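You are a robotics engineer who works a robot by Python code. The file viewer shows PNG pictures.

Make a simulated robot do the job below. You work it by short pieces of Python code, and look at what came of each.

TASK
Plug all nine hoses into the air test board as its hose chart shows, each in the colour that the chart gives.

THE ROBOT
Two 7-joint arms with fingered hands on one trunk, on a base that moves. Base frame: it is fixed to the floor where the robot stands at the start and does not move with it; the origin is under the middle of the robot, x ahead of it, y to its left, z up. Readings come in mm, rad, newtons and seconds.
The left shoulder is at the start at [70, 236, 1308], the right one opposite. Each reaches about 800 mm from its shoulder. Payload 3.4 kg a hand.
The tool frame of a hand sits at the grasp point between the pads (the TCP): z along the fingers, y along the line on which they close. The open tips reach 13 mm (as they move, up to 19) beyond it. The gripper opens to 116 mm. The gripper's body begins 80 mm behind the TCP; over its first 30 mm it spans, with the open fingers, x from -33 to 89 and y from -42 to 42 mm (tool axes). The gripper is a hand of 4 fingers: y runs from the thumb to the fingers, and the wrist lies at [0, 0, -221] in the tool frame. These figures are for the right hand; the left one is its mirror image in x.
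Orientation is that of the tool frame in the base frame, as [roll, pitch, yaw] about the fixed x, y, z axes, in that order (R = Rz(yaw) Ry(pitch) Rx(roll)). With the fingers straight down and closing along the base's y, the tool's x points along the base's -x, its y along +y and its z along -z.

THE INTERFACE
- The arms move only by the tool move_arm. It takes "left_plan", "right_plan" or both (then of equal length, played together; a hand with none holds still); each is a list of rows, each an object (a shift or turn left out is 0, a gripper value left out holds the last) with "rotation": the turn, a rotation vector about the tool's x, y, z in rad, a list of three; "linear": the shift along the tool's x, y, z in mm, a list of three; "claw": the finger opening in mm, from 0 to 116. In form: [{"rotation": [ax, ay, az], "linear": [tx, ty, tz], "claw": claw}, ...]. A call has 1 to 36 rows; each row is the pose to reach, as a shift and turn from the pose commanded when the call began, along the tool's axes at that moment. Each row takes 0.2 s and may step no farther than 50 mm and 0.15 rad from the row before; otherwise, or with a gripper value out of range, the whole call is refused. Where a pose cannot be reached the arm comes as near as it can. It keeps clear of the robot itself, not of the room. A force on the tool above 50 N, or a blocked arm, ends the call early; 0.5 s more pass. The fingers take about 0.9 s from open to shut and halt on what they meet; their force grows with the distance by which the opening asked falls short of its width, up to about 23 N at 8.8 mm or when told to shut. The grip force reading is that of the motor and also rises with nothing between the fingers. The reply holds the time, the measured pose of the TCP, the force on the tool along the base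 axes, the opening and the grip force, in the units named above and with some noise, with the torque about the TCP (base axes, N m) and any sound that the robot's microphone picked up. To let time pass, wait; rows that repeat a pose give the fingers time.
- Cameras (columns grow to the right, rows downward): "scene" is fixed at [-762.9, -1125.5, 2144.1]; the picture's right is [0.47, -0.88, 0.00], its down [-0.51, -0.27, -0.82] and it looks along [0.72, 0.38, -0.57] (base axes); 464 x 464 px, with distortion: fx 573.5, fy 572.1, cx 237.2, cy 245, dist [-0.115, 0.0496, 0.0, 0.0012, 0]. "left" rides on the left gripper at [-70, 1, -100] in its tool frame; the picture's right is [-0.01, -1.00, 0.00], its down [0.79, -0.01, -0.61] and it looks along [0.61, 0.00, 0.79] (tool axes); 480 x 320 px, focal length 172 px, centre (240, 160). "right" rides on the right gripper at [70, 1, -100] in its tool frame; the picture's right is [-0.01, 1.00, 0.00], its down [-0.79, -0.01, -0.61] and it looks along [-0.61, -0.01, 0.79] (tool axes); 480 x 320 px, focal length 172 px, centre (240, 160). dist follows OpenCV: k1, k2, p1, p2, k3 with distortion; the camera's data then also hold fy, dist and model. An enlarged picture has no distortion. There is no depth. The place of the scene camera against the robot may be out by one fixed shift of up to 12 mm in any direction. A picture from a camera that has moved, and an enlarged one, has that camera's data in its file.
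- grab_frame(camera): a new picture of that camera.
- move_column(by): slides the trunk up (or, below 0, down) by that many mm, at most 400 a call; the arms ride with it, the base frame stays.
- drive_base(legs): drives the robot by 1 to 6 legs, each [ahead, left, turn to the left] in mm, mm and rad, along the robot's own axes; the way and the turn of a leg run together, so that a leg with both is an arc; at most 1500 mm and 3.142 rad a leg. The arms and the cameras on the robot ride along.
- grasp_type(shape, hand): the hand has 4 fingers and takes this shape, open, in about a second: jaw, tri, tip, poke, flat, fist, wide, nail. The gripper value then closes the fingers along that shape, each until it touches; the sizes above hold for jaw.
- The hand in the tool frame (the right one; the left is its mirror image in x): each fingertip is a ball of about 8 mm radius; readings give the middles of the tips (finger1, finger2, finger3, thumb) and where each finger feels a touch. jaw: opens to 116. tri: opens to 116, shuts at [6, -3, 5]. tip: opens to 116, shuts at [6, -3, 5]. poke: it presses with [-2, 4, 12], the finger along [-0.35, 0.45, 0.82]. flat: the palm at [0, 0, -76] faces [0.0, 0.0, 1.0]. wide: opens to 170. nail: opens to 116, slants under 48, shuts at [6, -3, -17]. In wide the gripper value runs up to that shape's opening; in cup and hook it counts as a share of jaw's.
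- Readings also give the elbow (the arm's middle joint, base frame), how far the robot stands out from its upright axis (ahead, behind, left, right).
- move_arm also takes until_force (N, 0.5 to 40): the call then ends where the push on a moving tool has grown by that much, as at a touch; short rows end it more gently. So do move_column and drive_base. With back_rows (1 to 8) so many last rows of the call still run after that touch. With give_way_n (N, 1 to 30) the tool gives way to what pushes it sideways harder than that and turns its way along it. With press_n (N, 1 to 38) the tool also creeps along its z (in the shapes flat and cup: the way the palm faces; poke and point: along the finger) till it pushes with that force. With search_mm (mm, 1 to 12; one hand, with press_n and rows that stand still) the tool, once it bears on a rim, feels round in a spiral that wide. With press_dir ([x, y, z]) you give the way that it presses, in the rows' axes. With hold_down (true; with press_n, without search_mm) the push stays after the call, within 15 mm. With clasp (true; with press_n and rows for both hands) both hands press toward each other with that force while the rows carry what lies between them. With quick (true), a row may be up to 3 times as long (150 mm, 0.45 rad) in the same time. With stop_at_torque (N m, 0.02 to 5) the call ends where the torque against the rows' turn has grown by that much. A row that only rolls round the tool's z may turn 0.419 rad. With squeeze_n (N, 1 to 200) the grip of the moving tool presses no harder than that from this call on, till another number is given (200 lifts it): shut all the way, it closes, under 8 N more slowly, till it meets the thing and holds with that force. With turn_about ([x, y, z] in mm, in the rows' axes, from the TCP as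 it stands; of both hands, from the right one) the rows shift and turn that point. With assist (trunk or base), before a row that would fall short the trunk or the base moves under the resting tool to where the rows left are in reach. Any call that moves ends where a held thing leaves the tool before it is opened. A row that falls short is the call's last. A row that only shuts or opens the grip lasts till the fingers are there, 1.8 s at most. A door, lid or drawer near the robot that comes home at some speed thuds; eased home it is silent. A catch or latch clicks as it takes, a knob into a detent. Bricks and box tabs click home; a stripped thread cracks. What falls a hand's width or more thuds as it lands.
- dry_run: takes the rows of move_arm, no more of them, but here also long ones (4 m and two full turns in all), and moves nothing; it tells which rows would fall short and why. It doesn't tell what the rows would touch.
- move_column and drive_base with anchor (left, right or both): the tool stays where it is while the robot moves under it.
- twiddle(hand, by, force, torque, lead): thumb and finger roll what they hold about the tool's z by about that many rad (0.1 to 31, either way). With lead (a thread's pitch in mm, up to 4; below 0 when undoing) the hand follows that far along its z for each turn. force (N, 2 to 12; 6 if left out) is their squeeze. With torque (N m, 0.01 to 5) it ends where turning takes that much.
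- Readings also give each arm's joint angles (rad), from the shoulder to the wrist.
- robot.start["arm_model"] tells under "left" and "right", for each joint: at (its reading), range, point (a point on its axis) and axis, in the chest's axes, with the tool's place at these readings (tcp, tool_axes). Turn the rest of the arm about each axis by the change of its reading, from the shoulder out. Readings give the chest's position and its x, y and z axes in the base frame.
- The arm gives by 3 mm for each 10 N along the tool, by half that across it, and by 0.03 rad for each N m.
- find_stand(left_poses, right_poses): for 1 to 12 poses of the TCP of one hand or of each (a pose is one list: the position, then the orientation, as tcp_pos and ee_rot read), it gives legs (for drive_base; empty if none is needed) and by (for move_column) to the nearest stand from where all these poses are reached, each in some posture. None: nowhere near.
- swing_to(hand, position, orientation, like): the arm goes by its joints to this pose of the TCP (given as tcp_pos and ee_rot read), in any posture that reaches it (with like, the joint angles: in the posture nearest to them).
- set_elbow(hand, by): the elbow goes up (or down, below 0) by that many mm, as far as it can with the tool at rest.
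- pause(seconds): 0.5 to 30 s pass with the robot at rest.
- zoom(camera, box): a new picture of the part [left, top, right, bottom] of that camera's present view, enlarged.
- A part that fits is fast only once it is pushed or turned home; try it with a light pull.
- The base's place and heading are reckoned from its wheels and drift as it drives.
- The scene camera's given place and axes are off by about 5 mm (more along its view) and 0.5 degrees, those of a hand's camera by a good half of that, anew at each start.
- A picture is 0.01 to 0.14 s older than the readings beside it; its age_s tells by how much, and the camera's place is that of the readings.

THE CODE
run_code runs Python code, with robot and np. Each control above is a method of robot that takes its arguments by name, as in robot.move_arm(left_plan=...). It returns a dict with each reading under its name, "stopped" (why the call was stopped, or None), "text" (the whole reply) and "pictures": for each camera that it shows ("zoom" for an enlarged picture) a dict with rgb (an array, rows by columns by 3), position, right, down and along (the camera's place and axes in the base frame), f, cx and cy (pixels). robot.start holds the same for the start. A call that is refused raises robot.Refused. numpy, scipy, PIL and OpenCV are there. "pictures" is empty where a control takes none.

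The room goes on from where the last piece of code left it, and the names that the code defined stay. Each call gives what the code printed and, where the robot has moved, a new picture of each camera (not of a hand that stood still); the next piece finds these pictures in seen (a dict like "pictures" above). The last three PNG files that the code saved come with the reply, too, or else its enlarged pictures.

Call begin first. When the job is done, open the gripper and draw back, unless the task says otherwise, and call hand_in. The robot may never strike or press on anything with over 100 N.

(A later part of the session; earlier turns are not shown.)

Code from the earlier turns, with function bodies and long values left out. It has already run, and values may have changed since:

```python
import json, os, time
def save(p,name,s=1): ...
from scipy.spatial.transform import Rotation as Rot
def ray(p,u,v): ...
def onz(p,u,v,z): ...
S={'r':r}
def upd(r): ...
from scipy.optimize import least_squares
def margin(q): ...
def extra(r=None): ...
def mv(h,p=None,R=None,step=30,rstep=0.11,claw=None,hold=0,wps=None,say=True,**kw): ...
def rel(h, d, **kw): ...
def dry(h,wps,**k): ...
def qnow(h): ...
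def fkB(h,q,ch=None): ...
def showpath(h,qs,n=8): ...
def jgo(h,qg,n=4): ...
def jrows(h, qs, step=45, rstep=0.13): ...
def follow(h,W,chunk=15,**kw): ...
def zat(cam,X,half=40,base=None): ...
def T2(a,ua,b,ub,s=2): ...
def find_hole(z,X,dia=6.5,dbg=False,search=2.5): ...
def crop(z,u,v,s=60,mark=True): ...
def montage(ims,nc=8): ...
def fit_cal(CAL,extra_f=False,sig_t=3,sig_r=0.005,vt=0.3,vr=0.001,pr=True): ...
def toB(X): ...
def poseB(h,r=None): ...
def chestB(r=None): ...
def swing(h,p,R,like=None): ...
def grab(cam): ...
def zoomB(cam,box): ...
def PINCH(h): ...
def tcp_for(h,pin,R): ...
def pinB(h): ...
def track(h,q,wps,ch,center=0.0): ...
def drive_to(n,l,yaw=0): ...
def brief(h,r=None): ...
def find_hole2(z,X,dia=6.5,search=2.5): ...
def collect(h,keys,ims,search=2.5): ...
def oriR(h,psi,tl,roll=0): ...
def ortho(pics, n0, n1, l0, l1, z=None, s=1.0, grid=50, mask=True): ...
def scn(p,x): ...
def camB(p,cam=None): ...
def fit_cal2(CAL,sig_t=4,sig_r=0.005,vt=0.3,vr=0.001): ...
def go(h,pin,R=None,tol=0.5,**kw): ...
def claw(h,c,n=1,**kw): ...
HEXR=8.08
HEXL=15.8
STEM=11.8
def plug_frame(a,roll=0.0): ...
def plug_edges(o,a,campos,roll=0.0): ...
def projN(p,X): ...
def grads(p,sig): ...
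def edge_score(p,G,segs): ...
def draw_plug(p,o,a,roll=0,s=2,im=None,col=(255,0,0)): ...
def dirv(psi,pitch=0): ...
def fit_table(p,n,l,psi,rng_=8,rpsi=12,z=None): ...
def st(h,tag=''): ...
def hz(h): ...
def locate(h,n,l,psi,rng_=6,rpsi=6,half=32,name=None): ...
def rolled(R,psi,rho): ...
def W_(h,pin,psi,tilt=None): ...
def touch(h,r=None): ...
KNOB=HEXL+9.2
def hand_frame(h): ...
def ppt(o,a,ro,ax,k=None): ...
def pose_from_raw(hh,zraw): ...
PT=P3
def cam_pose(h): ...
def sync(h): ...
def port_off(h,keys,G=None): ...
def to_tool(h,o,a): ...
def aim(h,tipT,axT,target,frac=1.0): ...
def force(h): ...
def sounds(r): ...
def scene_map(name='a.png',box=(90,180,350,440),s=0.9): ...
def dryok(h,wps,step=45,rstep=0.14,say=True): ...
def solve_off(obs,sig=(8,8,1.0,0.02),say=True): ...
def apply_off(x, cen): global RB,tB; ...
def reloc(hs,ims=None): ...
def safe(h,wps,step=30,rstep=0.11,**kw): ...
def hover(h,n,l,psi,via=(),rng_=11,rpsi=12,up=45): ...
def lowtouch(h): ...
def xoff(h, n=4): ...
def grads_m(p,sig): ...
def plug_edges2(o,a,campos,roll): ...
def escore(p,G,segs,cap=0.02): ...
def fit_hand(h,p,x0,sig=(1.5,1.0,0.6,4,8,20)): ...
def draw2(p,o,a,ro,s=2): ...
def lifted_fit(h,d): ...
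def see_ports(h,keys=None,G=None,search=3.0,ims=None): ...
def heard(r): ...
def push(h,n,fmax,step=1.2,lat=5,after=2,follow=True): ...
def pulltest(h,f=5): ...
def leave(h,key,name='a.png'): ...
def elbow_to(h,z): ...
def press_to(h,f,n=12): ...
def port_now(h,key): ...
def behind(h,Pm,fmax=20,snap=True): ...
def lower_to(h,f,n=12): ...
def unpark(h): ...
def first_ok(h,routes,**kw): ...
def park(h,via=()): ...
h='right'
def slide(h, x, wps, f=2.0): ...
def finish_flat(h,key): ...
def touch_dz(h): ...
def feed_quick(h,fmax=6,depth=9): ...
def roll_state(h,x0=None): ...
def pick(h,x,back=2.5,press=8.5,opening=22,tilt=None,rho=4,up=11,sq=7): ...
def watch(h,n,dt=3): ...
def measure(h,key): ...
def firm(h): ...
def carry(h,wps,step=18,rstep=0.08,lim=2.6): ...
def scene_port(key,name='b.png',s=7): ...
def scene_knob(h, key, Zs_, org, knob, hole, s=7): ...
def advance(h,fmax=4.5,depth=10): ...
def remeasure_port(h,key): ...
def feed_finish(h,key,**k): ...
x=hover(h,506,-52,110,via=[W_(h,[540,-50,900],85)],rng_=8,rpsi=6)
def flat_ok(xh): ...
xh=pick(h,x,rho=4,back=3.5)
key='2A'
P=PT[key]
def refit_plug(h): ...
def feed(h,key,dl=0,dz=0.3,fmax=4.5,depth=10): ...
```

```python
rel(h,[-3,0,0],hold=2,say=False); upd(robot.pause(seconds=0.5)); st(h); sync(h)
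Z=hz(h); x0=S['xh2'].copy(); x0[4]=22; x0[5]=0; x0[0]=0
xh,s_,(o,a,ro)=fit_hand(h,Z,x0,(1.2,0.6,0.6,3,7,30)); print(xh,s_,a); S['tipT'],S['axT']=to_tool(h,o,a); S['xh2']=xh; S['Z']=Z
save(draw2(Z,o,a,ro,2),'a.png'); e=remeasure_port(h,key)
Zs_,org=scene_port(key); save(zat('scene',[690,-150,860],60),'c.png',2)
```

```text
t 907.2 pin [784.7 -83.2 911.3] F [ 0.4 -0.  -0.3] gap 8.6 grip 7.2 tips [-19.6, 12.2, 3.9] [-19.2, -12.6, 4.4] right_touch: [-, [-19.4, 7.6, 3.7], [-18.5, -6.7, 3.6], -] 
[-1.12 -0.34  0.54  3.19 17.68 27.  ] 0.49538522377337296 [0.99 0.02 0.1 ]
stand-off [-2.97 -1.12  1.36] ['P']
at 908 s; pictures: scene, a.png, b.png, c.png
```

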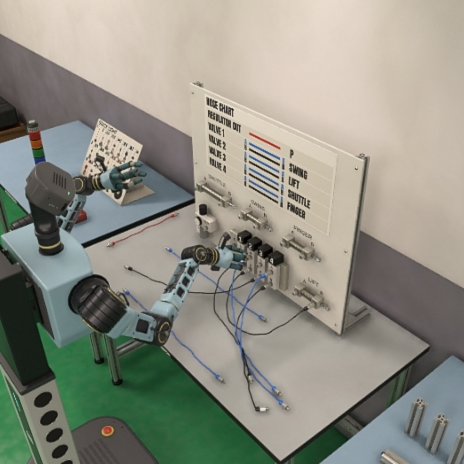

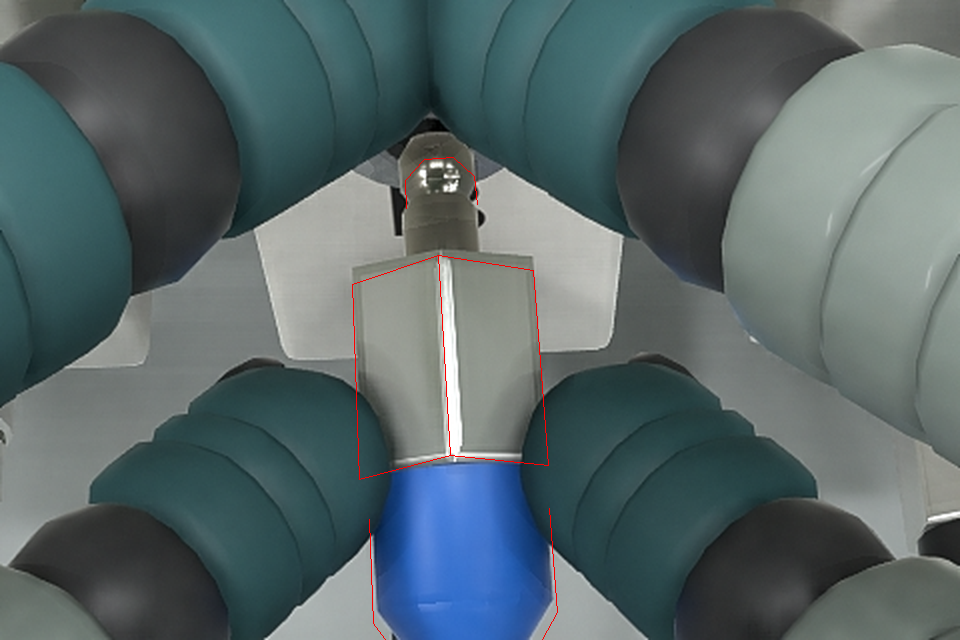

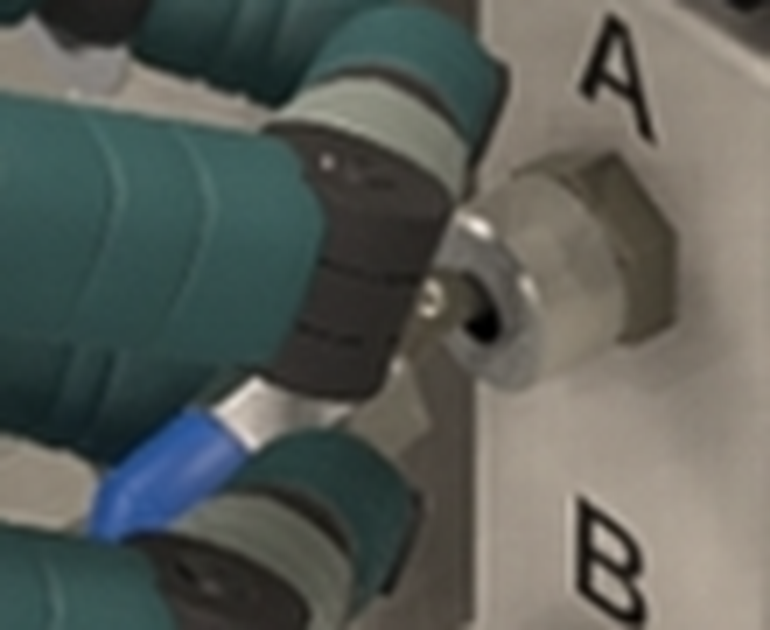

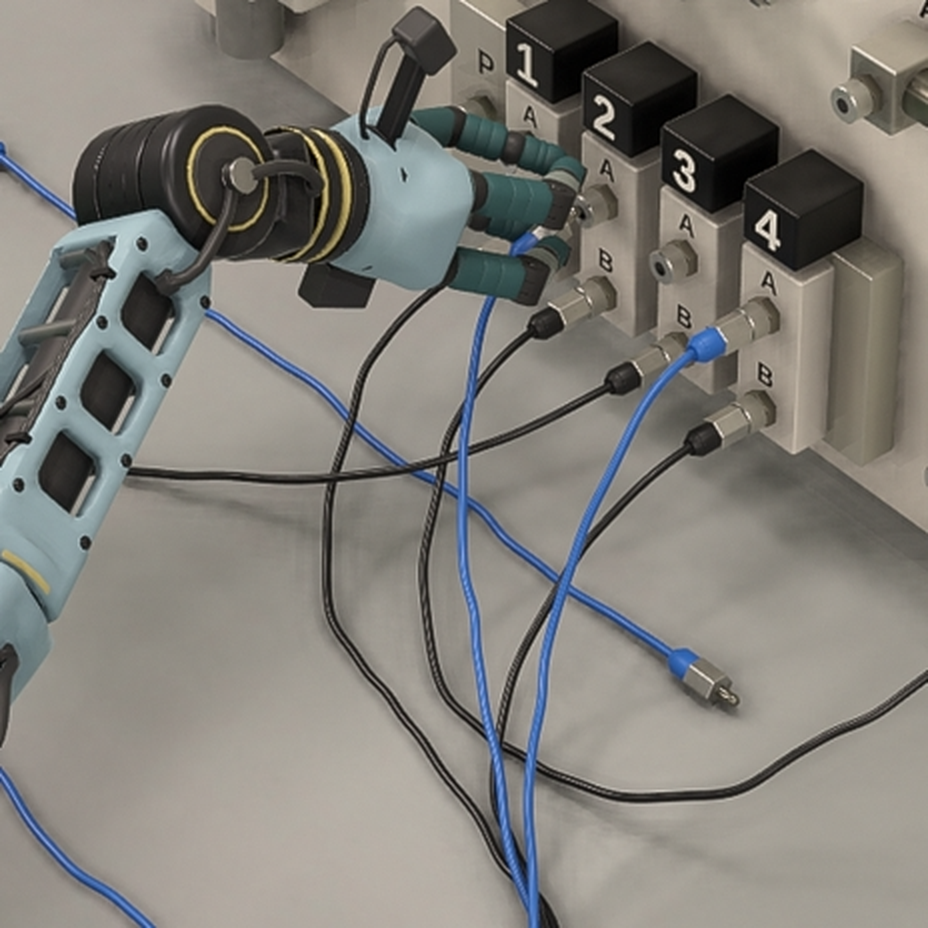

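```python
mk=hand_frame(h)
marks=[((KNOB,None),(437,168)),((HEXL,1),(441,250)),((0,1),(455,463)),((HEXL,0),(353,268)),((HEXL,2),(534,257))]
duv=(np.array([440,300])-np.array([477,305]))/7
for use in [0,1]:
    def rs(x):
        o,a,ro=mk(x); out=[(projN(Z,ppt(o,a,ro,*m))*2-uv)/3 for m,uv in marks]
        if use: out.append((projN(Zs_,PT[key]+ppt(o,a,ro,KNOB)-S['P'])-projN(Zs_,PT[key])-duv)/0.7)
        return np.r_[np.concatenate(out),(x[2]-0.8)/0.7,x[1]/1]
    s_=least_squares(rs,[-1,0,0.8,3,30,28.]); o,a,ro=mk(s_.x); print(s_.x,np.round(s_.fun,1),'tip',o+a*(HEXL+STEM)-S['P'],'knob',o+a*KNOB-S['P'],a)
save(draw2(Z,o,a,ro,2),'a.png'); print(pinB(h)-S['P'],poseB(h)[1][:,2])
```

```text
[-0.49 -0.39  0.74  3.6  26.35 30.09] [ 0.1 -0.6  0.2 -0.1 -0.1 -0.6 -0.8  0.7  0.4  0.6 -0.1 -0.4] tip [-3.02 -1.09  5.65] knob [-5.54 -1.16  5.01] [0.97 0.03 0.25]
[-0.22 -0.42  0.31  3.51 25.59 29.78] [ 0.3  0.   0.2 -0.2 -0.2 -1.1 -0.5  0.9  0.4  0.7 -0.1 -1.1 -0.7 -0.4] tip [-2.76 -1.13  4.94] knob [-5.28 -1.2   4.33] [0.97 0.03 0.23]
[-29.42  -1.42  -1.78] [ 0.9  -0.02 -0.44]
at 908 s; pictures: a.png
```

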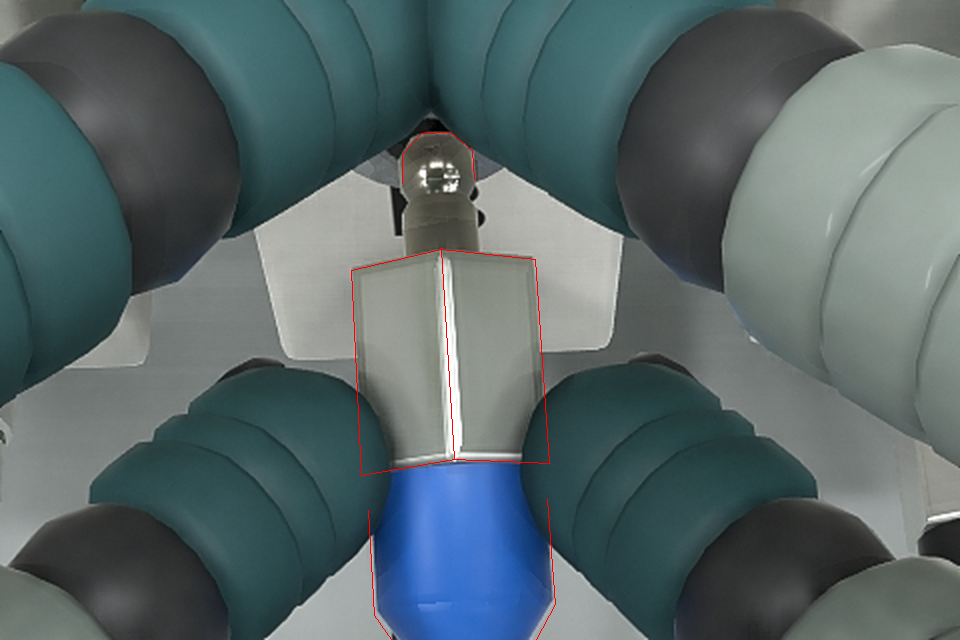

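```python
S['tipT'],S['axT']=to_tool(h,o,a); S['xh2']=s_.x
p1,R1=aim(h,S['tipT'],S['axT'],S['P']+[-3,0,-0.6],frac=0.6)
mv(h,p1,R1,step=4,rstep=0.05,hold=2,say=False); p,R=sync(h); print(p+R@S['tipT']-S['P'],R@S['axT'])
dd=advance(h,fmax=4,depth=8); st(h); Zs_,org=scene_port(key)
```

```text
[-3.81 -1.22 -1.18] [1.   0.01 0.09]
after [ 3.27 -1.64 -0.08] F [-1.19  0.35  0.13] [] True
 t 912.5 pin [787.6 -83.8 909. ] F [-1.2  0.3  0.1] gap 8.6 grip 6.7 tips [-19.6, 12.2, 3.9] [-19.2, -12.6, 4.4] right_touch: [-, [-19.2, 6.0, 3.7], [-17.7, -7.2, 4.5], -]
at 912 s; pictures: scene, right, a.png, b.png
```

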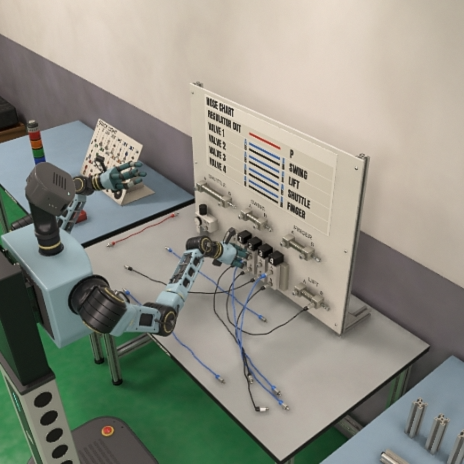

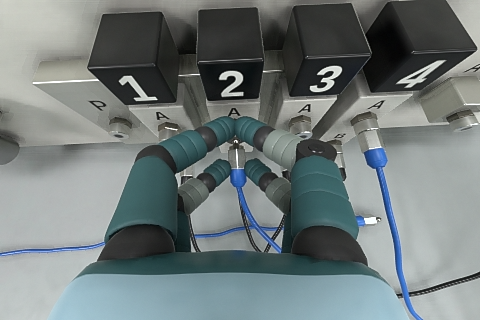

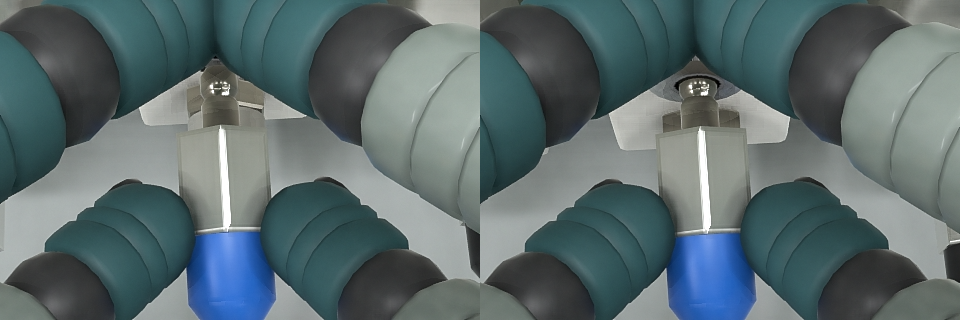

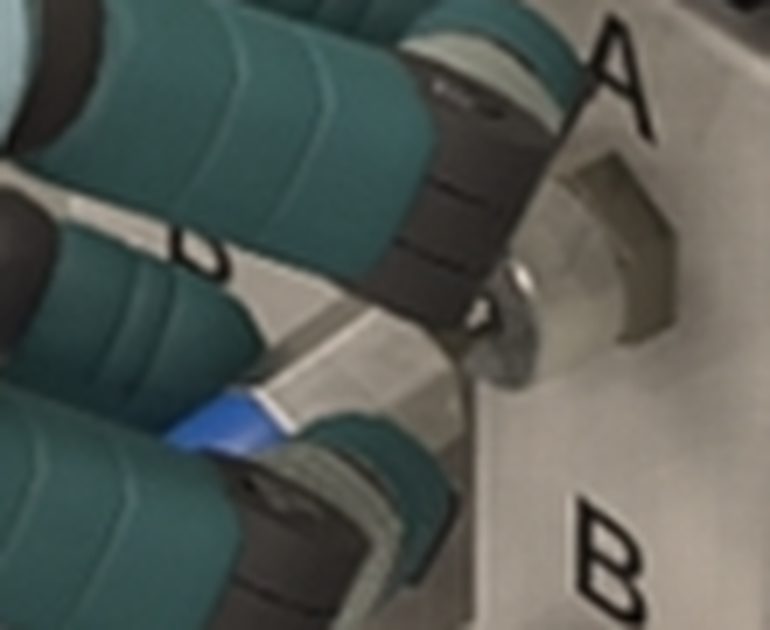

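```python
brief(h); print(pinB(h), S['P'], force(h))
hz(h)
```

```text
right t 912.5 stop None pin [787.6 -83.8 909. ] z [ 0.83 -0.04 -0.56] F [-1.2  0.3  0.1] gap 8.6 grip 6.7 q [ 0.69 -0.21 -0.43  1.2  -0.39 -1.07  2.17] el [ 349. -218.  982.]
[787.62 -83.81 909.01] [811.7  -82.4  911.94] [-1.19  0.35  0.13]
at 912 s; pictures: 1619_zoom.png
```

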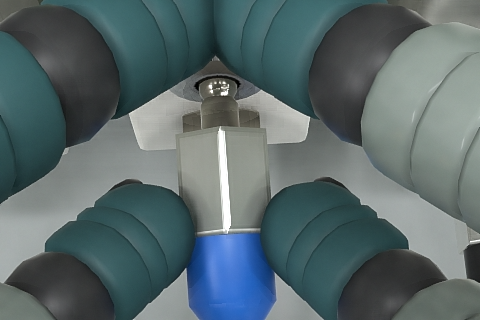

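```python
print(HEXL,STEM,KNOB,HEXR,PINCH('right'),PINCH('left'),S['tipT'],S['axT'],S['xh2'])
print({k:np.round(v,1).tolist() for k,v in PT.items()})
```

```text
15.8 11.8 25.0 8.08 [-19.    0.    4.5] [19.   0.   4.5] [-1.26 -1.09 25.48] [ 0.64 -0.06  0.77] [-0.22 -0.42  0.31  3.51 25.59 29.78]
{'1A': [811.6, -29.1, 911.6], '1B': [811.6, -29.1, 857.5], '2A': [811.5, -85.1, 911.6], '2B': [811.5, -85.1, 857.5], '3A': [811.5, -141.2, 911.6], '3B': [811.4, -141.3, 857.4], '4A': [811.3, -197.4, 911.6], '4B': [811.3, -197.5, 857.4], 'FiA': [821.0, -244.4, 1055.1], 'FiB': [820.4, -334.5, 1055.3], 'LiA': [820.8, -314.9, 889.6], 'LiB': [820.5, -395.1, 889.7], 'OUT': [815.9, 183.3, 899.9], 'P': [833.9, 30.9, 889.5], 'ShA': [822.7, 236.7, 1054.7], 'ShB': [821.5, 86.4, 1055.3], 'SwA': [821.6, -29.1, 1055.1], 'SwB': [821.5, -109.2, 1055.0]}
at 912 s; pictures: none, as the robot has not moved
```

```python
h='right'; key='2A'
upd(robot.pause(seconds=0.5)); sync(h); st(h)
rel(h,[0.5,0.5,2.3],step=1,hold=2,say=False); st(h)
im1=hz(h)['rgb']
r=rel(h,[3,0,0],step=0.8,until_force=4,say=False); upd(robot.pause(seconds=0.5)); sync(h); st(h)
save(np.hstack([im1,hz(h)['rgb']]),'a.png')
Zs_,org=scene_port(key)
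```

```text
t 913.0 pin [787.5 -83.8 909. ] F [-1.2  0.4  0.3] gap 8.6 grip 7.5 tips [-19.6, 12.2, 3.9] [-19.2, -12.6, 4.4] right_touch: [-, [-18.7, 6.3, 4.2], [-18.1, -7.7, 3.2], -] 
 t 914.1 pin [788.8 -82.2 911.7] F [-1.8 -0.5 -1.4] gap 8.6 grip 7.6 tips [-19.6, 12.2, 3.9] [-19.2, -12.6, 4.4] right_touch: [-, [-18.5, 6.8, 4.1], [-17.8, -7.1, 3.8], -] 
 t 915.8 pin [789.  -81.5 911. ] F [-6.  -0.3 -0.7] gap 8.6 grip 7.6 tips [-19.6, 12.2, 3.9] [-19.2, -12.6, 4.4] right_touch: [-, [-19.3, 7.1, 4.6], [-17.8, -6.9, 3.7], -]
at 916 s; pictures: scene, a.png, b.png
```

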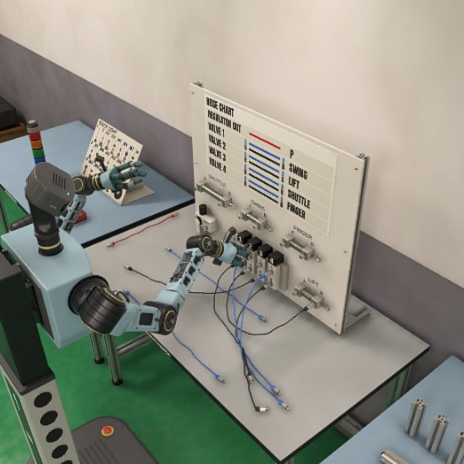

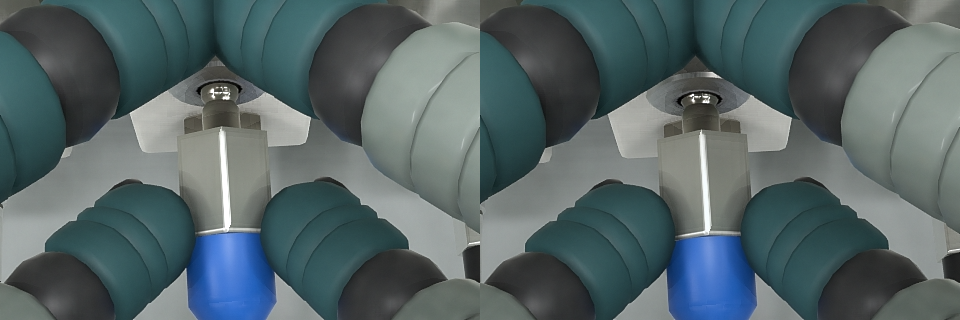

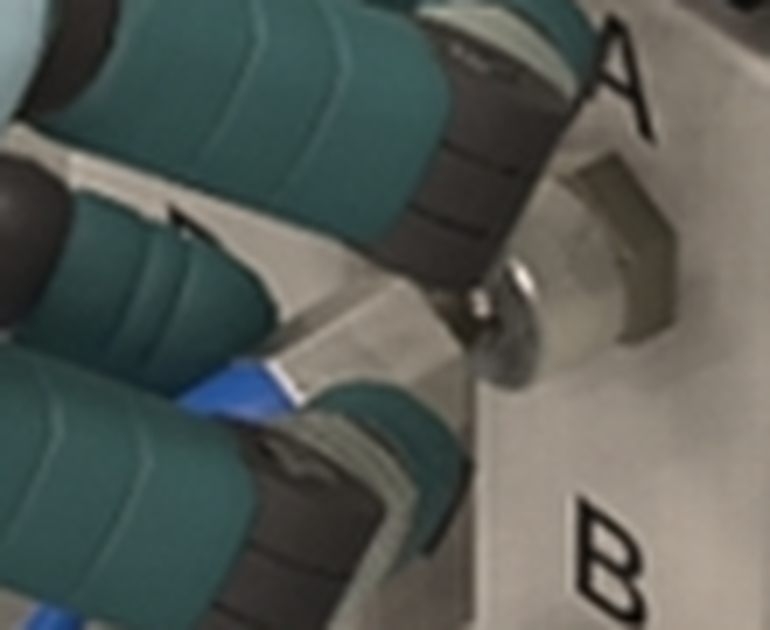

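```python
R=poseB(h)[1]; print(R, np.degrees(np.arccos(-R[2,2])))
pin0=pinB(h)+[-0.3,0,0.3]; ims=[]
for dth in (5,5,4):
    R=Rot.from_rotvec([0,-np.radians(dth),0]).as_matrix()@poseB(h)[1]
    go(h,pin0,R,rstep=0.03,hold=2,say=False); upd(robot.pause(seconds=0.5)); sync(h); st(h); print(np.degrees(np.arccos(-poseB(h)[1][2,2])))
    ims.append(hz(h)['rgb'])
    if np.abs(force(h)[1:]).max()>4: break
save(np.hstack(ims),'a.png')
Zs_,org=scene_port(key)
```

```text
[[ 0.57 -0.05  0.82]
 [-0.03 -1.   -0.04]
 [ 0.82  0.   -0.57]] 55.25393559563405
 t 917.5 pin [790.2 -83.4 911.9] F [-4.1 -0.1 -1.1] gap 8.6 grip 6.8 tips [-19.6, 12.2, 3.9] [-19.2, -12.6, 4.4] right_touch: [-, [-19.9, 7.2, 3.7], [-17.9, -7.7, 4.3], -] 
60.210010658419684
 t 919.1 pin [789.3 -80.8 910.2] F [ 0.4 -2.6  0.1] gap 8.7 grip 6.5 tips [-18.7, 12.0, 3.9] [-19.0, -12.0, 5.3] right_touch: [-, [-19.2, 6.6, 4.1], [-18.9, -7.4, 4.2], -] 
65.38399811314949
 t 920.7 pin [790.2 -80.7 911.8] F [ 1.3 -0.8 -1.3] gap 8.6 grip 6.8 tips [-18.7, 12.0, 3.9] [-19.0, -12.0, 5.3] right_touch: [-, [-19.6, 7.1, 4.4], [-18.6, -6.2, 4.3], -] 
69.57457482390325
at 921 s; pictures: scene, right, a.png, b.png
```

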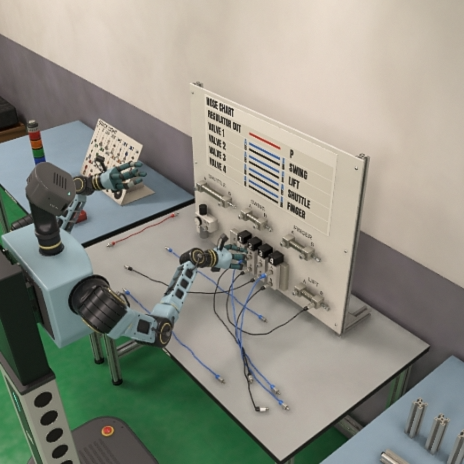

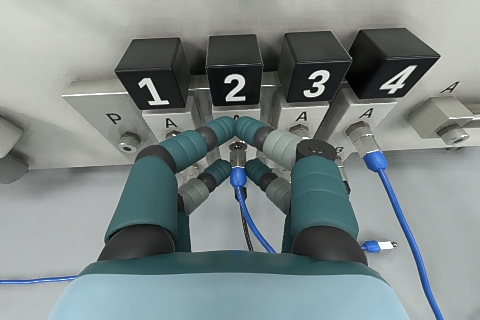

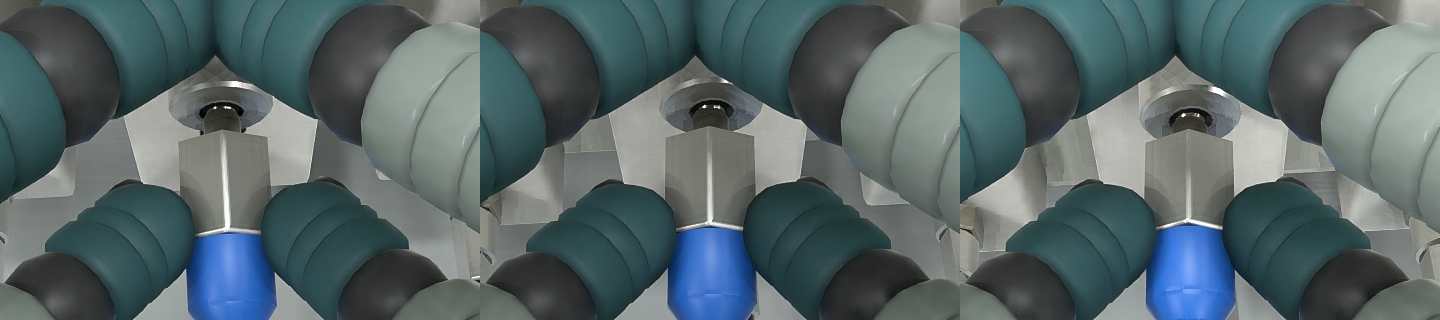

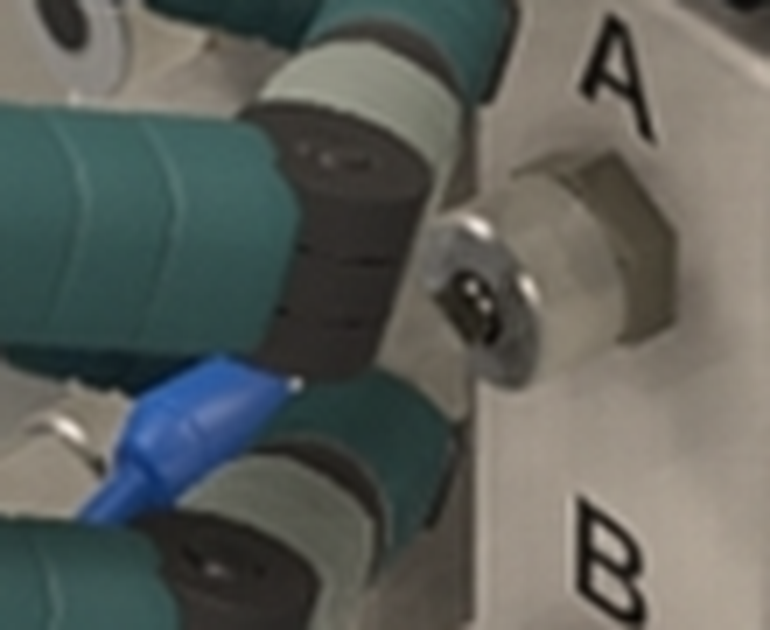

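```python
r=rel(h,[5,0,0],step=0.8,until_force=4.5,say=False); upd(robot.pause(seconds=0.5)); sync(h); st(h); save(hz(h),'b.png')
ok=finish_flat(h,'2A'); print(ok)
```

```text
t 923.0 pin [789.9 -80.6 911.5] F [-2.3 -0.7 -0.6] gap 8.7 grip 6.6 tips [-18.7, 12.0, 3.9] [-19.0, -12.0, 5.3] right_touch: [-, [-19.2, 7.6, 3.9], [-18.8, -6.6, 4.2], -] 
sq t 928.1 pin [791.7 -81.4 912.2] F [-1.8 -0.4 -0.5] gap 8.8 grip 22.8 tips [-18.9, 12.0, 4.6] [-19.0, -12.0, 5.3] right_touch: [-, [-19.4, 7.7, 4.2], [-18.9, -7.6, 4.2], -] 
-3.3/0.1/-1.3 | -5.4/-1.7/-1.3 | -7.8/-1.7/-0.3 | -9.0/-1.7/-0.8 | -10.0/-1.3/-0.3 | -12.4/-1.2/0.8 | -13.9/-1.2/0.5 | -15.1/-1.9/0.9 | -13.5/-2.4/1.3 | -12.7/-2.0/0.4 ['heard: snap'] | -14.9/-1.9/0.7 | -15.0/-1.7/2.3
 t 936.6 pin [799.1 -81.5 914.7] F [-15.   -1.7   2.3] gap 9.2 grip 22.9 tips [-18.9, 12.0, 4.6] [-19.2, -11.4, 3.7] right_touch: [-, [-18.6, 6.6, 3.9], [-19.2, -7.0, 3.8], -] 
pull [np.float64(-13.5), np.float64(-7.7), np.float64(-5.1), np.float64(1.6), np.float64(5.2)]
press [2.0, -2.4, -7.4, -10.8, -14.3]
DONE ['1B', '2A', '2B', '3B', '4A', '4B', 'LiB']
True
at 949 s; pictures: scene, right, b.png, a.png
```

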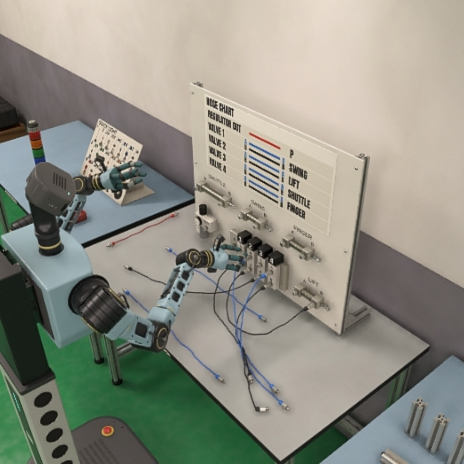

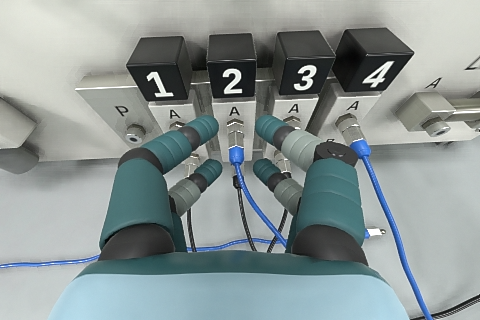

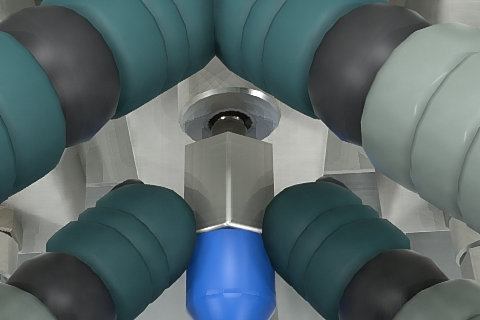

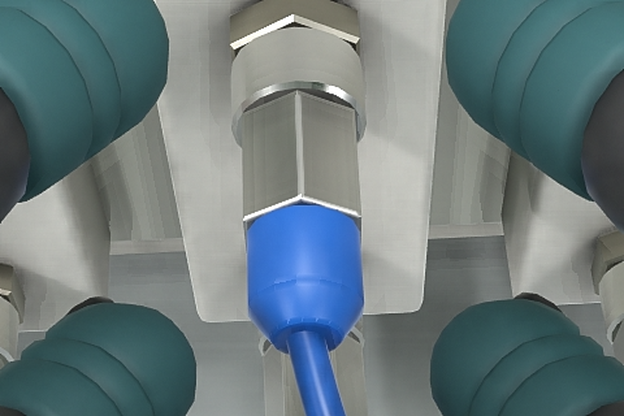

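```python
safe(h,[W_(h,[735,-85,955],3),W_(h,[640,-90,1020],25,65)],claw=116,hold=1)
upd(robot.pause(seconds=0.5))
G=grab('right'); save(G,'b.png',2)
z=scene_map(s=1.0)
```

```text
right t 950.4 stop None pin [ 642.3  -89.9 1020.2] z [ 0.82  0.38 -0.42] F [ 0.4 -0.4  0.2] gap 115.9 grip 0.1 q [ 0.4   0.18 -0.47  2.17  0.18 -1.3   1.8 ] el [ 293. -320.  925.]
at 951 s; pictures: scene, right, b.png, a.png
```

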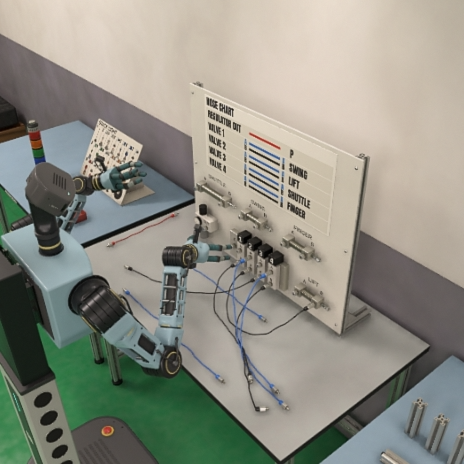

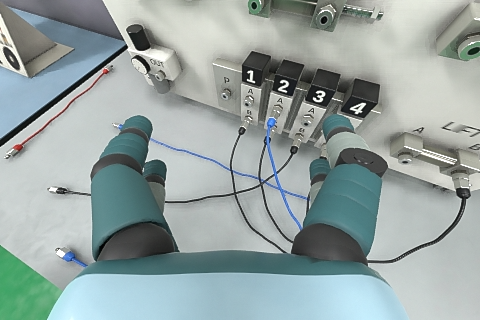

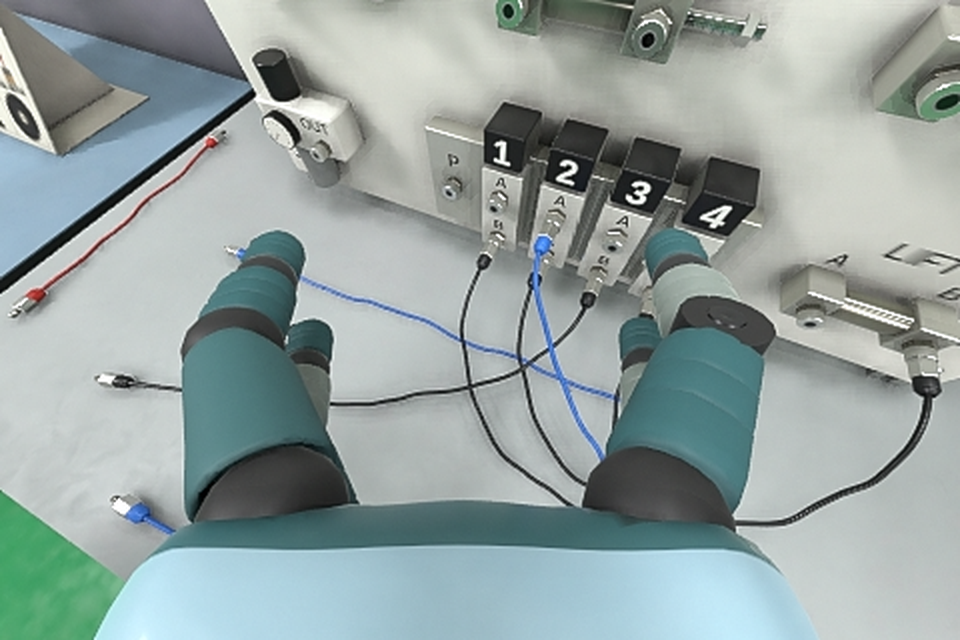

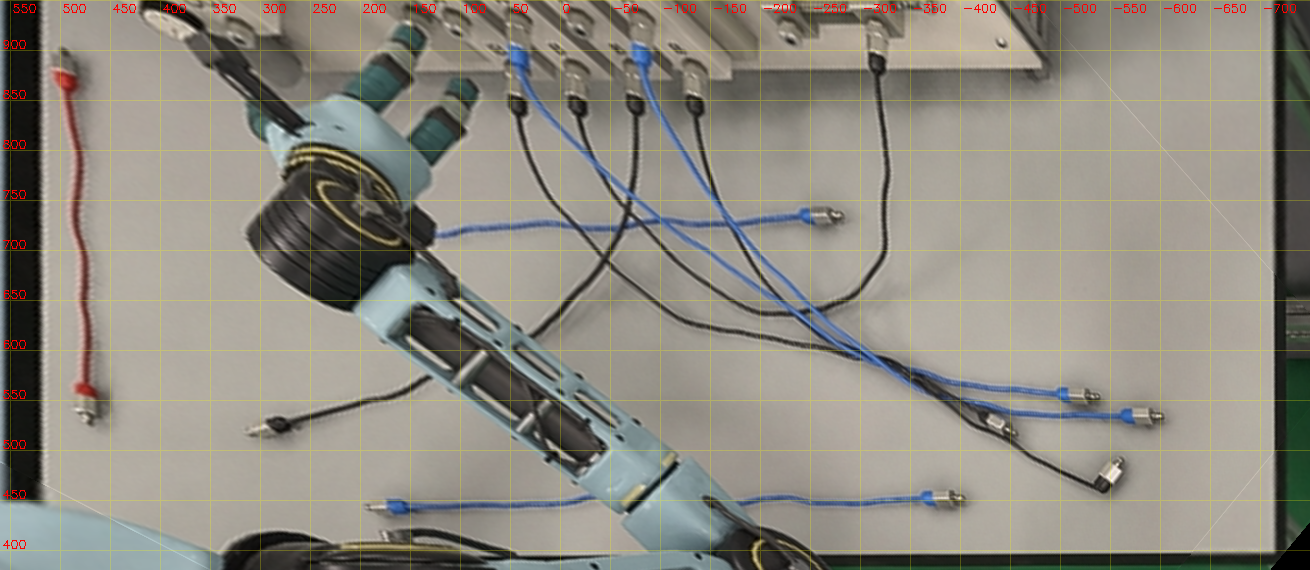

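```python
G=grab('scene'); z=zoomB('scene',(0,100,200,300)); save(z,'b.png',2)
save(ortho([G,z],150,1300,200,1500,s=0.7,mask=False,grid=100),'a.png')
print(chestB()[0], S['r']['text'][:1800])
```

```text
[  93.47  -49.92 1169.2 ] t: 950.9
left_tcp_pos: [585.1, -55.0, 1238.1]
left_ee_rot: [0.002, 1.254, -1.279]
left_ft_force: [0.3, 0.6, -0.1]
left_mean force: [-0.01, -0.15, -0.1]
left_ft_torque: [-0.01, -0.01, -0.01]
left_finger_gap: 23.0
left_gripper_force: 0.0
left_shape: jaw
left_fingertips: [[-19.3, 19.6, 5.3], [19.0, 20.0, 5.3], [18.4, -20.5, 4.6], [-19.2, -19.4, 5.0]]
left_joint angles: [0.147, 0.524, 0.407, 2.244, 1.833, -0.866, 0.949]
left_elbow: [334.4, 221.3, 947.5]
right_tcp_pos: [559.7, -335.0, 1039.6]
right_ee_rot: [3.134, -1.134, 0.035]
right_ft_force: [0.4, 0.4, -0.7]
right_mean force: [-0.34, 0.07, -0.06]
right_ft_torque: [0.02, 0.03, 0.01]
right_finger_gap: 115.9
right_gripper_force: 0.0
right_shape: jaw
right_fingertips: [[18.5, 65.1, 4.1], [-19.1, 65.9, 5.2], [-18.4, -65.2, 4.7], [19.0, -66.3, 5.5]]
right_joint angles: [0.398, 0.18, -0.473, 2.169, 0.176, -1.297, 1.805]
right_elbow: [144.0, -407.4, 925.3]
trunk travel left (down, up): [-676.0, 264.0]
robot x, y, heading: [67.4, -79.2, -0.399]
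stands out: [605.0, 263.0, 454.0, 336.0]
chest position: [67.9, -80.8, 1169.2]
chest axes: [[0.9212, -0.3891, -0.0021], [0.3891, 0.9212, -0.0008], [0.0022, -0.0001, 1.0]]
at 951 s; pictures: b.png, a.png
```

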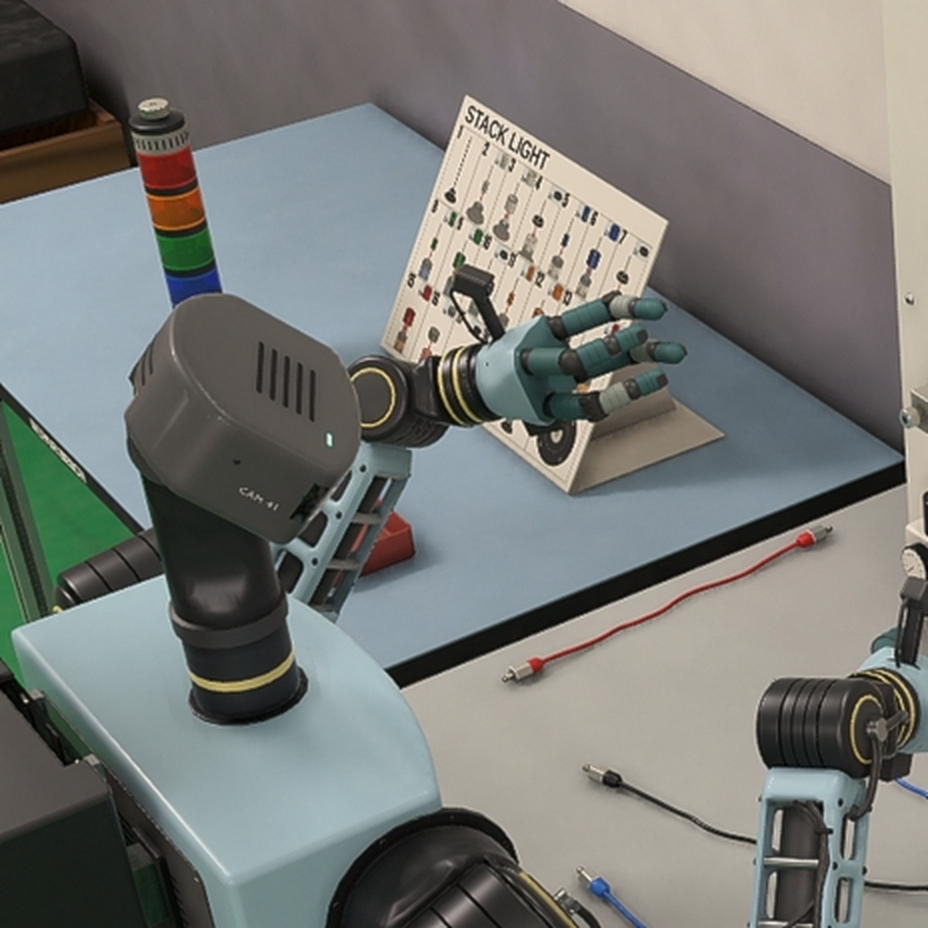

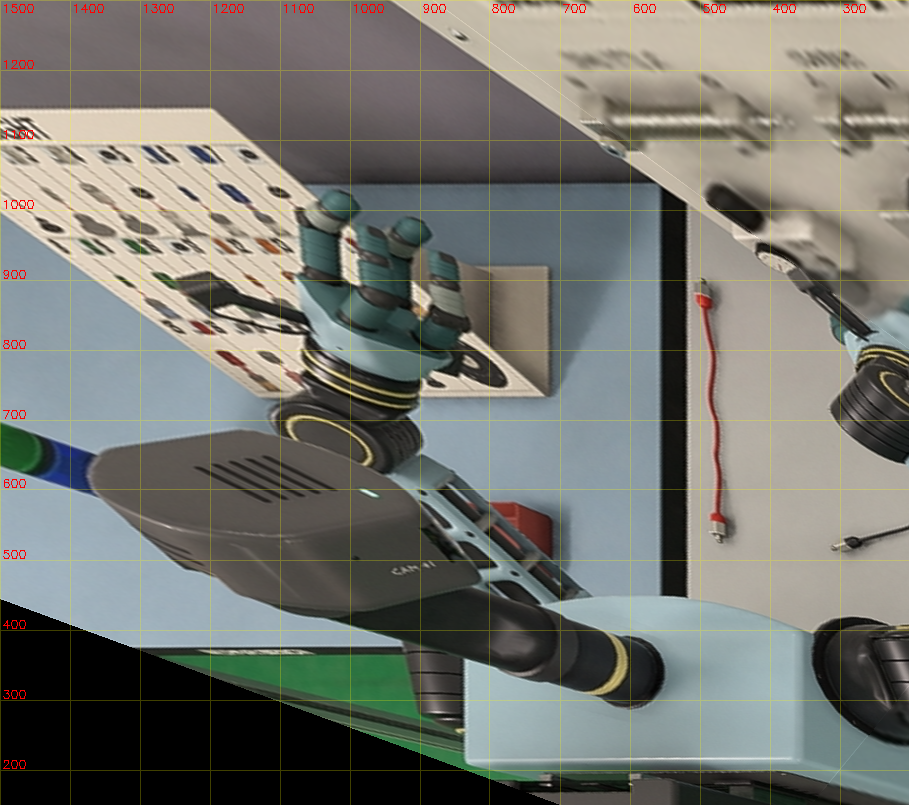

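```python
h='right'
c=chestB()[0]
print(pinB('left'),toB(S['r']['left_elbow']))
safe(h,[W_(h,c+[530,10,-190],30,72)],hold=1)
drive_to(100,330)
ims=[]; x=reloc([h],ims); save(montage(ims,6),'b.png'); print(chestB()[0])
```

```text
[ 564.65  170.92 1221.45] [218.43 333.06 947.5 ]
right t 952.1 stop None pin [621.  -37.9 979.2] z [ 0.82  0.48 -0.31] F [ 0.7 -0.   1.1] gap 115.9 grip 0.0 q [ 0.23  0.19 -0.6   2.14  0.05 -0.97  1.82] el [ 243. -321.  911.]
chest [ 100.26  330.52 1169.4 ] yaw 0.36104648612726165 None
ports ['OUT'] off [-1.31  7.84 -0.09] yaw mrad 0.0 sd [1.29 0.58 0.99] 20.0 max px 0.0
[ 101.49  322.1  1169.4 ]
at 955 s; pictures: scene, right, left, b.png
```

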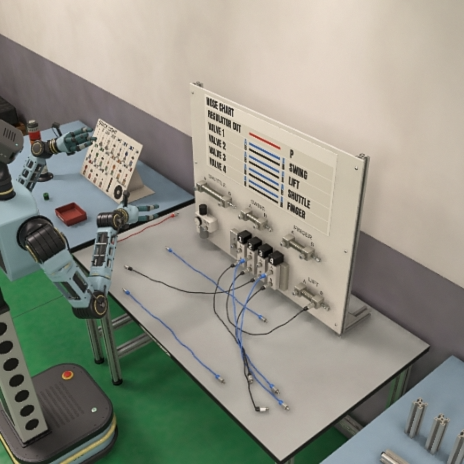

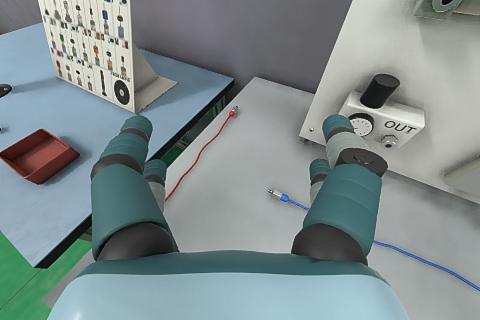

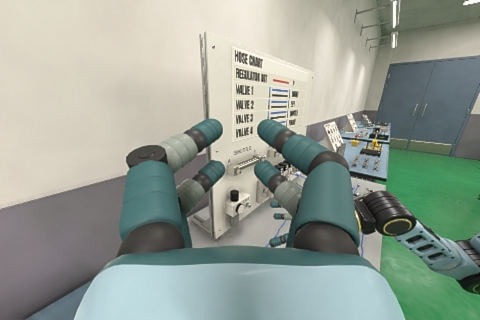

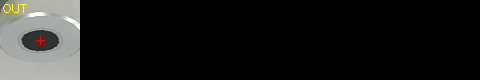

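```python
GR=grab('right'); GS=grab('scene')
def tri2(obs):
    A=np.zeros((3,3)); b=np.zeros(3)
    for p,u,v in obs:
        o,d=ray(p,u,v); d=d/np.linalg.norm(d); M=np.eye(3)-np.outer(d,d); A+=M; b+=M@o
    return np.linalg.solve(A,b)
X=tri2([(GR,133,113),(GS,122.8,205.8)]); print('sign corner',X)
for uv in [(234,78),(36,266),(45,183),(80,154)]: print(uv,onz(GR,*uv,X[2]))
print('red far',onz(GR,234,111,786),'b4 L',onz(GR,280,195,786))
save(GR,'a.png',2.5)
```

```text
sign corner [770.11 780.39 746.2 ]
(234, 78) [1088.94  617.31  746.2 ]
(36, 266) [406.11 615.5  746.2 ]
(45, 183) [503.25 773.74 746.2 ]
(80, 154) [593.45 782.64 746.2 ]
red far [888.92 496.52 786.  ] b4 L [721.24 293.33 786.  ]
at 955 s; pictures: a.png
```

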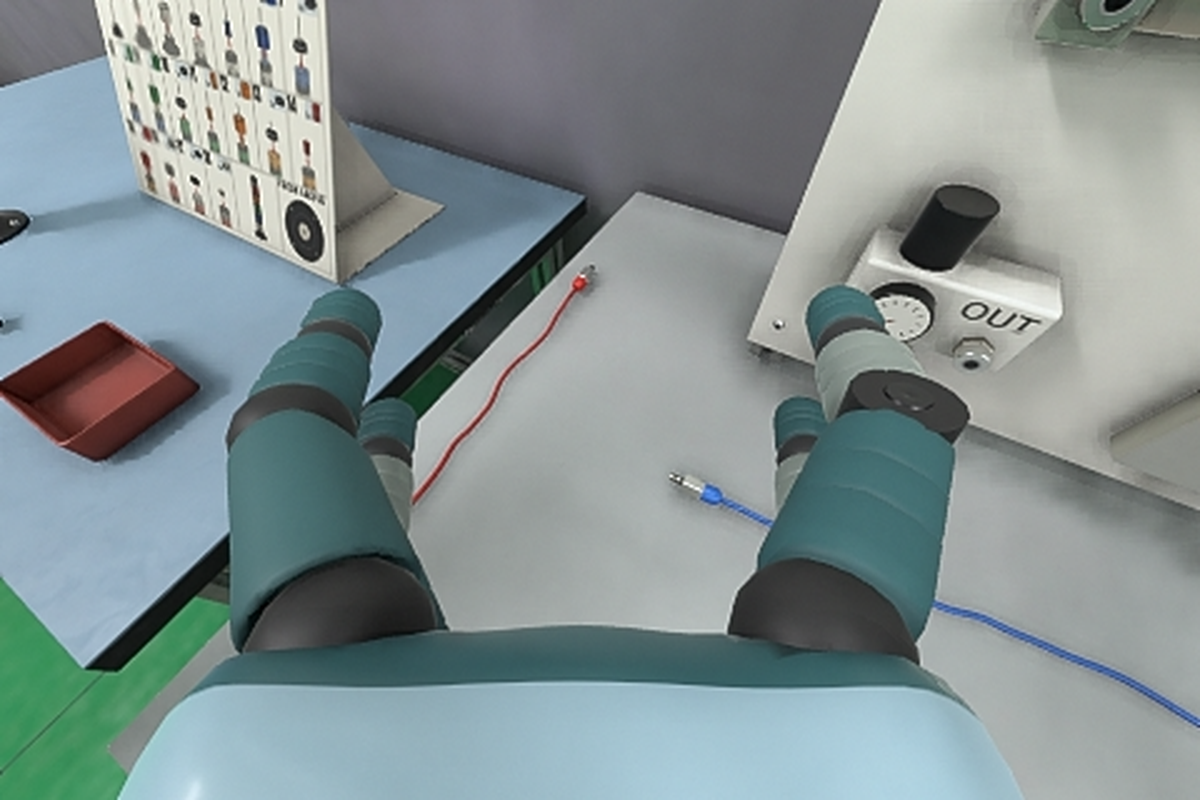

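```python
def tryw(h,w):
    ok=dryok(h,w,say=False); return ok
base=[W_(h,[680,300,900],65),W_(h,[718,280,850],90),W_(h,[718,292,786],90)]
print(dryok(h,base))
for tail in ([W_(h,[700,330,820],90),W_(h,[640,440,840],90)],[W_(h,[700,330,820],90),W_(h,[600,440,840],90),W_(h,[510,500,860],90)],[W_(h,[700,330,820],90),W_(h,[600,440,840],90),W_(h,[500,540,860],90)],[W_(h,[700,330,820],90),W_(h,[600,440,840],90),W_(h,[500,540,860],80),W_(h,[470,470,790],90)]):
    print(dryok(h,base+tail))
```

```text
DRY: right hand would fall short: row 9, 10, 11 (row 9: the arm is stretched; short by 12.0 mm and 0.07 rad; the last pose is in reach with the trunk moved by -150.0 mm; with assist the robot looks for a place from which the rows are in reach)
right fingertips at the last pose, as now bent (base frame): [[845.0, -23.0, 822.0], [841.0, -30.0, 785.0], [720.0, 22.0, 784.0], [724.0, 30.0, 821.0]]
False
DRY: right hand would fall short: row 9, 10, 11, 12, 13 (row 9: the arm is stretched; short by 12.0 mm and 0.07 rad; another posture of the arm reaches the last pose; with assist the robot looks for a place from which the rows are in reach)
right fingertips at the last pose, as now bent (base frame): [[831.0, 144.0, 876.0], [828.0, 137.0, 839.0], [707.0, 188.0, 839.0], [710.0, 197.0, 876.0]]
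False
DRY: right hand would fall short: row 9, 10, 11, 12, 13 (row 9: the arm is stretched; short by 12.0 mm and 0.07 rad; another posture of the arm reaches the last pose; with assist the robot looks for a place from which the rows are in reach)
right fingertips at the last pose, as now bent (base frame): [[735.0, 250.0, 896.0], [732.0, 243.0, 859.0], [611.0, 295.0, 858.0], [614.0, 303.0, 895.0]]
False
DRY: right hand would fall short: row 9, 10, 11, 12, 13 (row 9: the arm is stretched; short by 12.0 mm and 0.07 rad; another posture of the arm reaches the last pose; with assist the robot looks for a place from which the rows are in reach)
right fingertips at the last pose, as now bent (base frame): [[742.0, 291.0, 896.0], [738.0, 283.0, 859.0], [617.0, 335.0, 858.0], [621.0, 344.0, 895.0]]
False
DRY: right hand would fall short: row 9, 10, 11, 12, 13 (row 9: the arm is stretched; short by 12.0 mm and 0.07 rad; another posture of the arm reaches the last pose; with assist the robot looks for a place from which the rows are in reach)
right fingertips at the last pose, as now bent (base frame): [[687.0, 239.0, 826.0], [684.0, 231.0, 789.0], [562.0, 283.0, 788.0], [566.0, 291.0, 825.0]]
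False
at 955 s; pictures: scene
```

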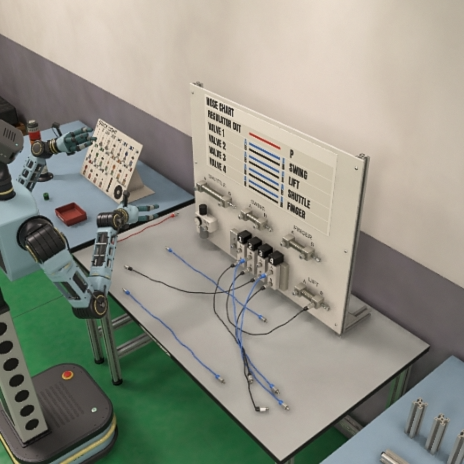

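```python
Z=zoomB('scene',(0,290,174,464)); save(Z,'a.png',2)
print(onz(GS,117,382,0),onz(GS,99,361,0))
for uv in [(112,412),(75,362),(113,425),(45,462)]: print(uv,onz(GS,*uv,120),onz(GS,*uv,40))
am=robot.start['arm_model']['right']; print(am if not isinstance(am,dict) else {k:(v if k!='joints' else v[:2]) for k,v in am.items()})
```

```text
[461.81 476.36   0.  ] [460.13 655.93   0.  ]
(112, 412) [317.1  237.75 120.  ] [339.97 300.24  40.  ]
(75, 362) [325.56 610.7  120.  ] [348.76 687.96  40.  ]
(113, 425) [285.69 174.14 120.  ] [307.31 234.11  40.  ]
(45, 462) [-25.46 185.19 120.  ] [-16.16 245.6   40.  ]
{'at': [0.21293, 2.48343, 0.5873, 1.96716, -0.39741, 1.7387, 2.2801], 'range': [[-1.15192, 2.96706], [-0.40143, 2.56563], [-2.56563, 2.56563], [0.03491, 2.51327], [-2.86234, 2.86234], [-2.00713, 2.00713], [-3.00197, 3.00197]], 'point': [[67.2, -168.1, 0.4], [67.2, -235.0, 0.4], [53.4, -285.1, 63.9], [42.3, -389.5, 226.5], [118.8, -338.6, 269.2], [273.3, -206.4, 304.3], [273.5, -206.4, 249.3]], 'axis': [[0.0, -1.0, 0.0009], [-0.977, -0.0002, -0.2134], [-0.1688, -0.611, 0.7734], [-0.65, 0.6589, 0.3787], [0.7487, 0.6406, 0.1704], [-0.6498, 0.7601, -0.0029], [0.0044, 0.0, -1.0]], 'slides': [False, False, False, False, False, False, False], 'tcp': [274.3, -206.4, 82.9], 'tool_axes': [[-1.0, 0.002, -0.0044], [0.002, 1.0, 0.0], [0.0044, 0.0, -1.0]]}
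at 955 s; pictures: a.png
```

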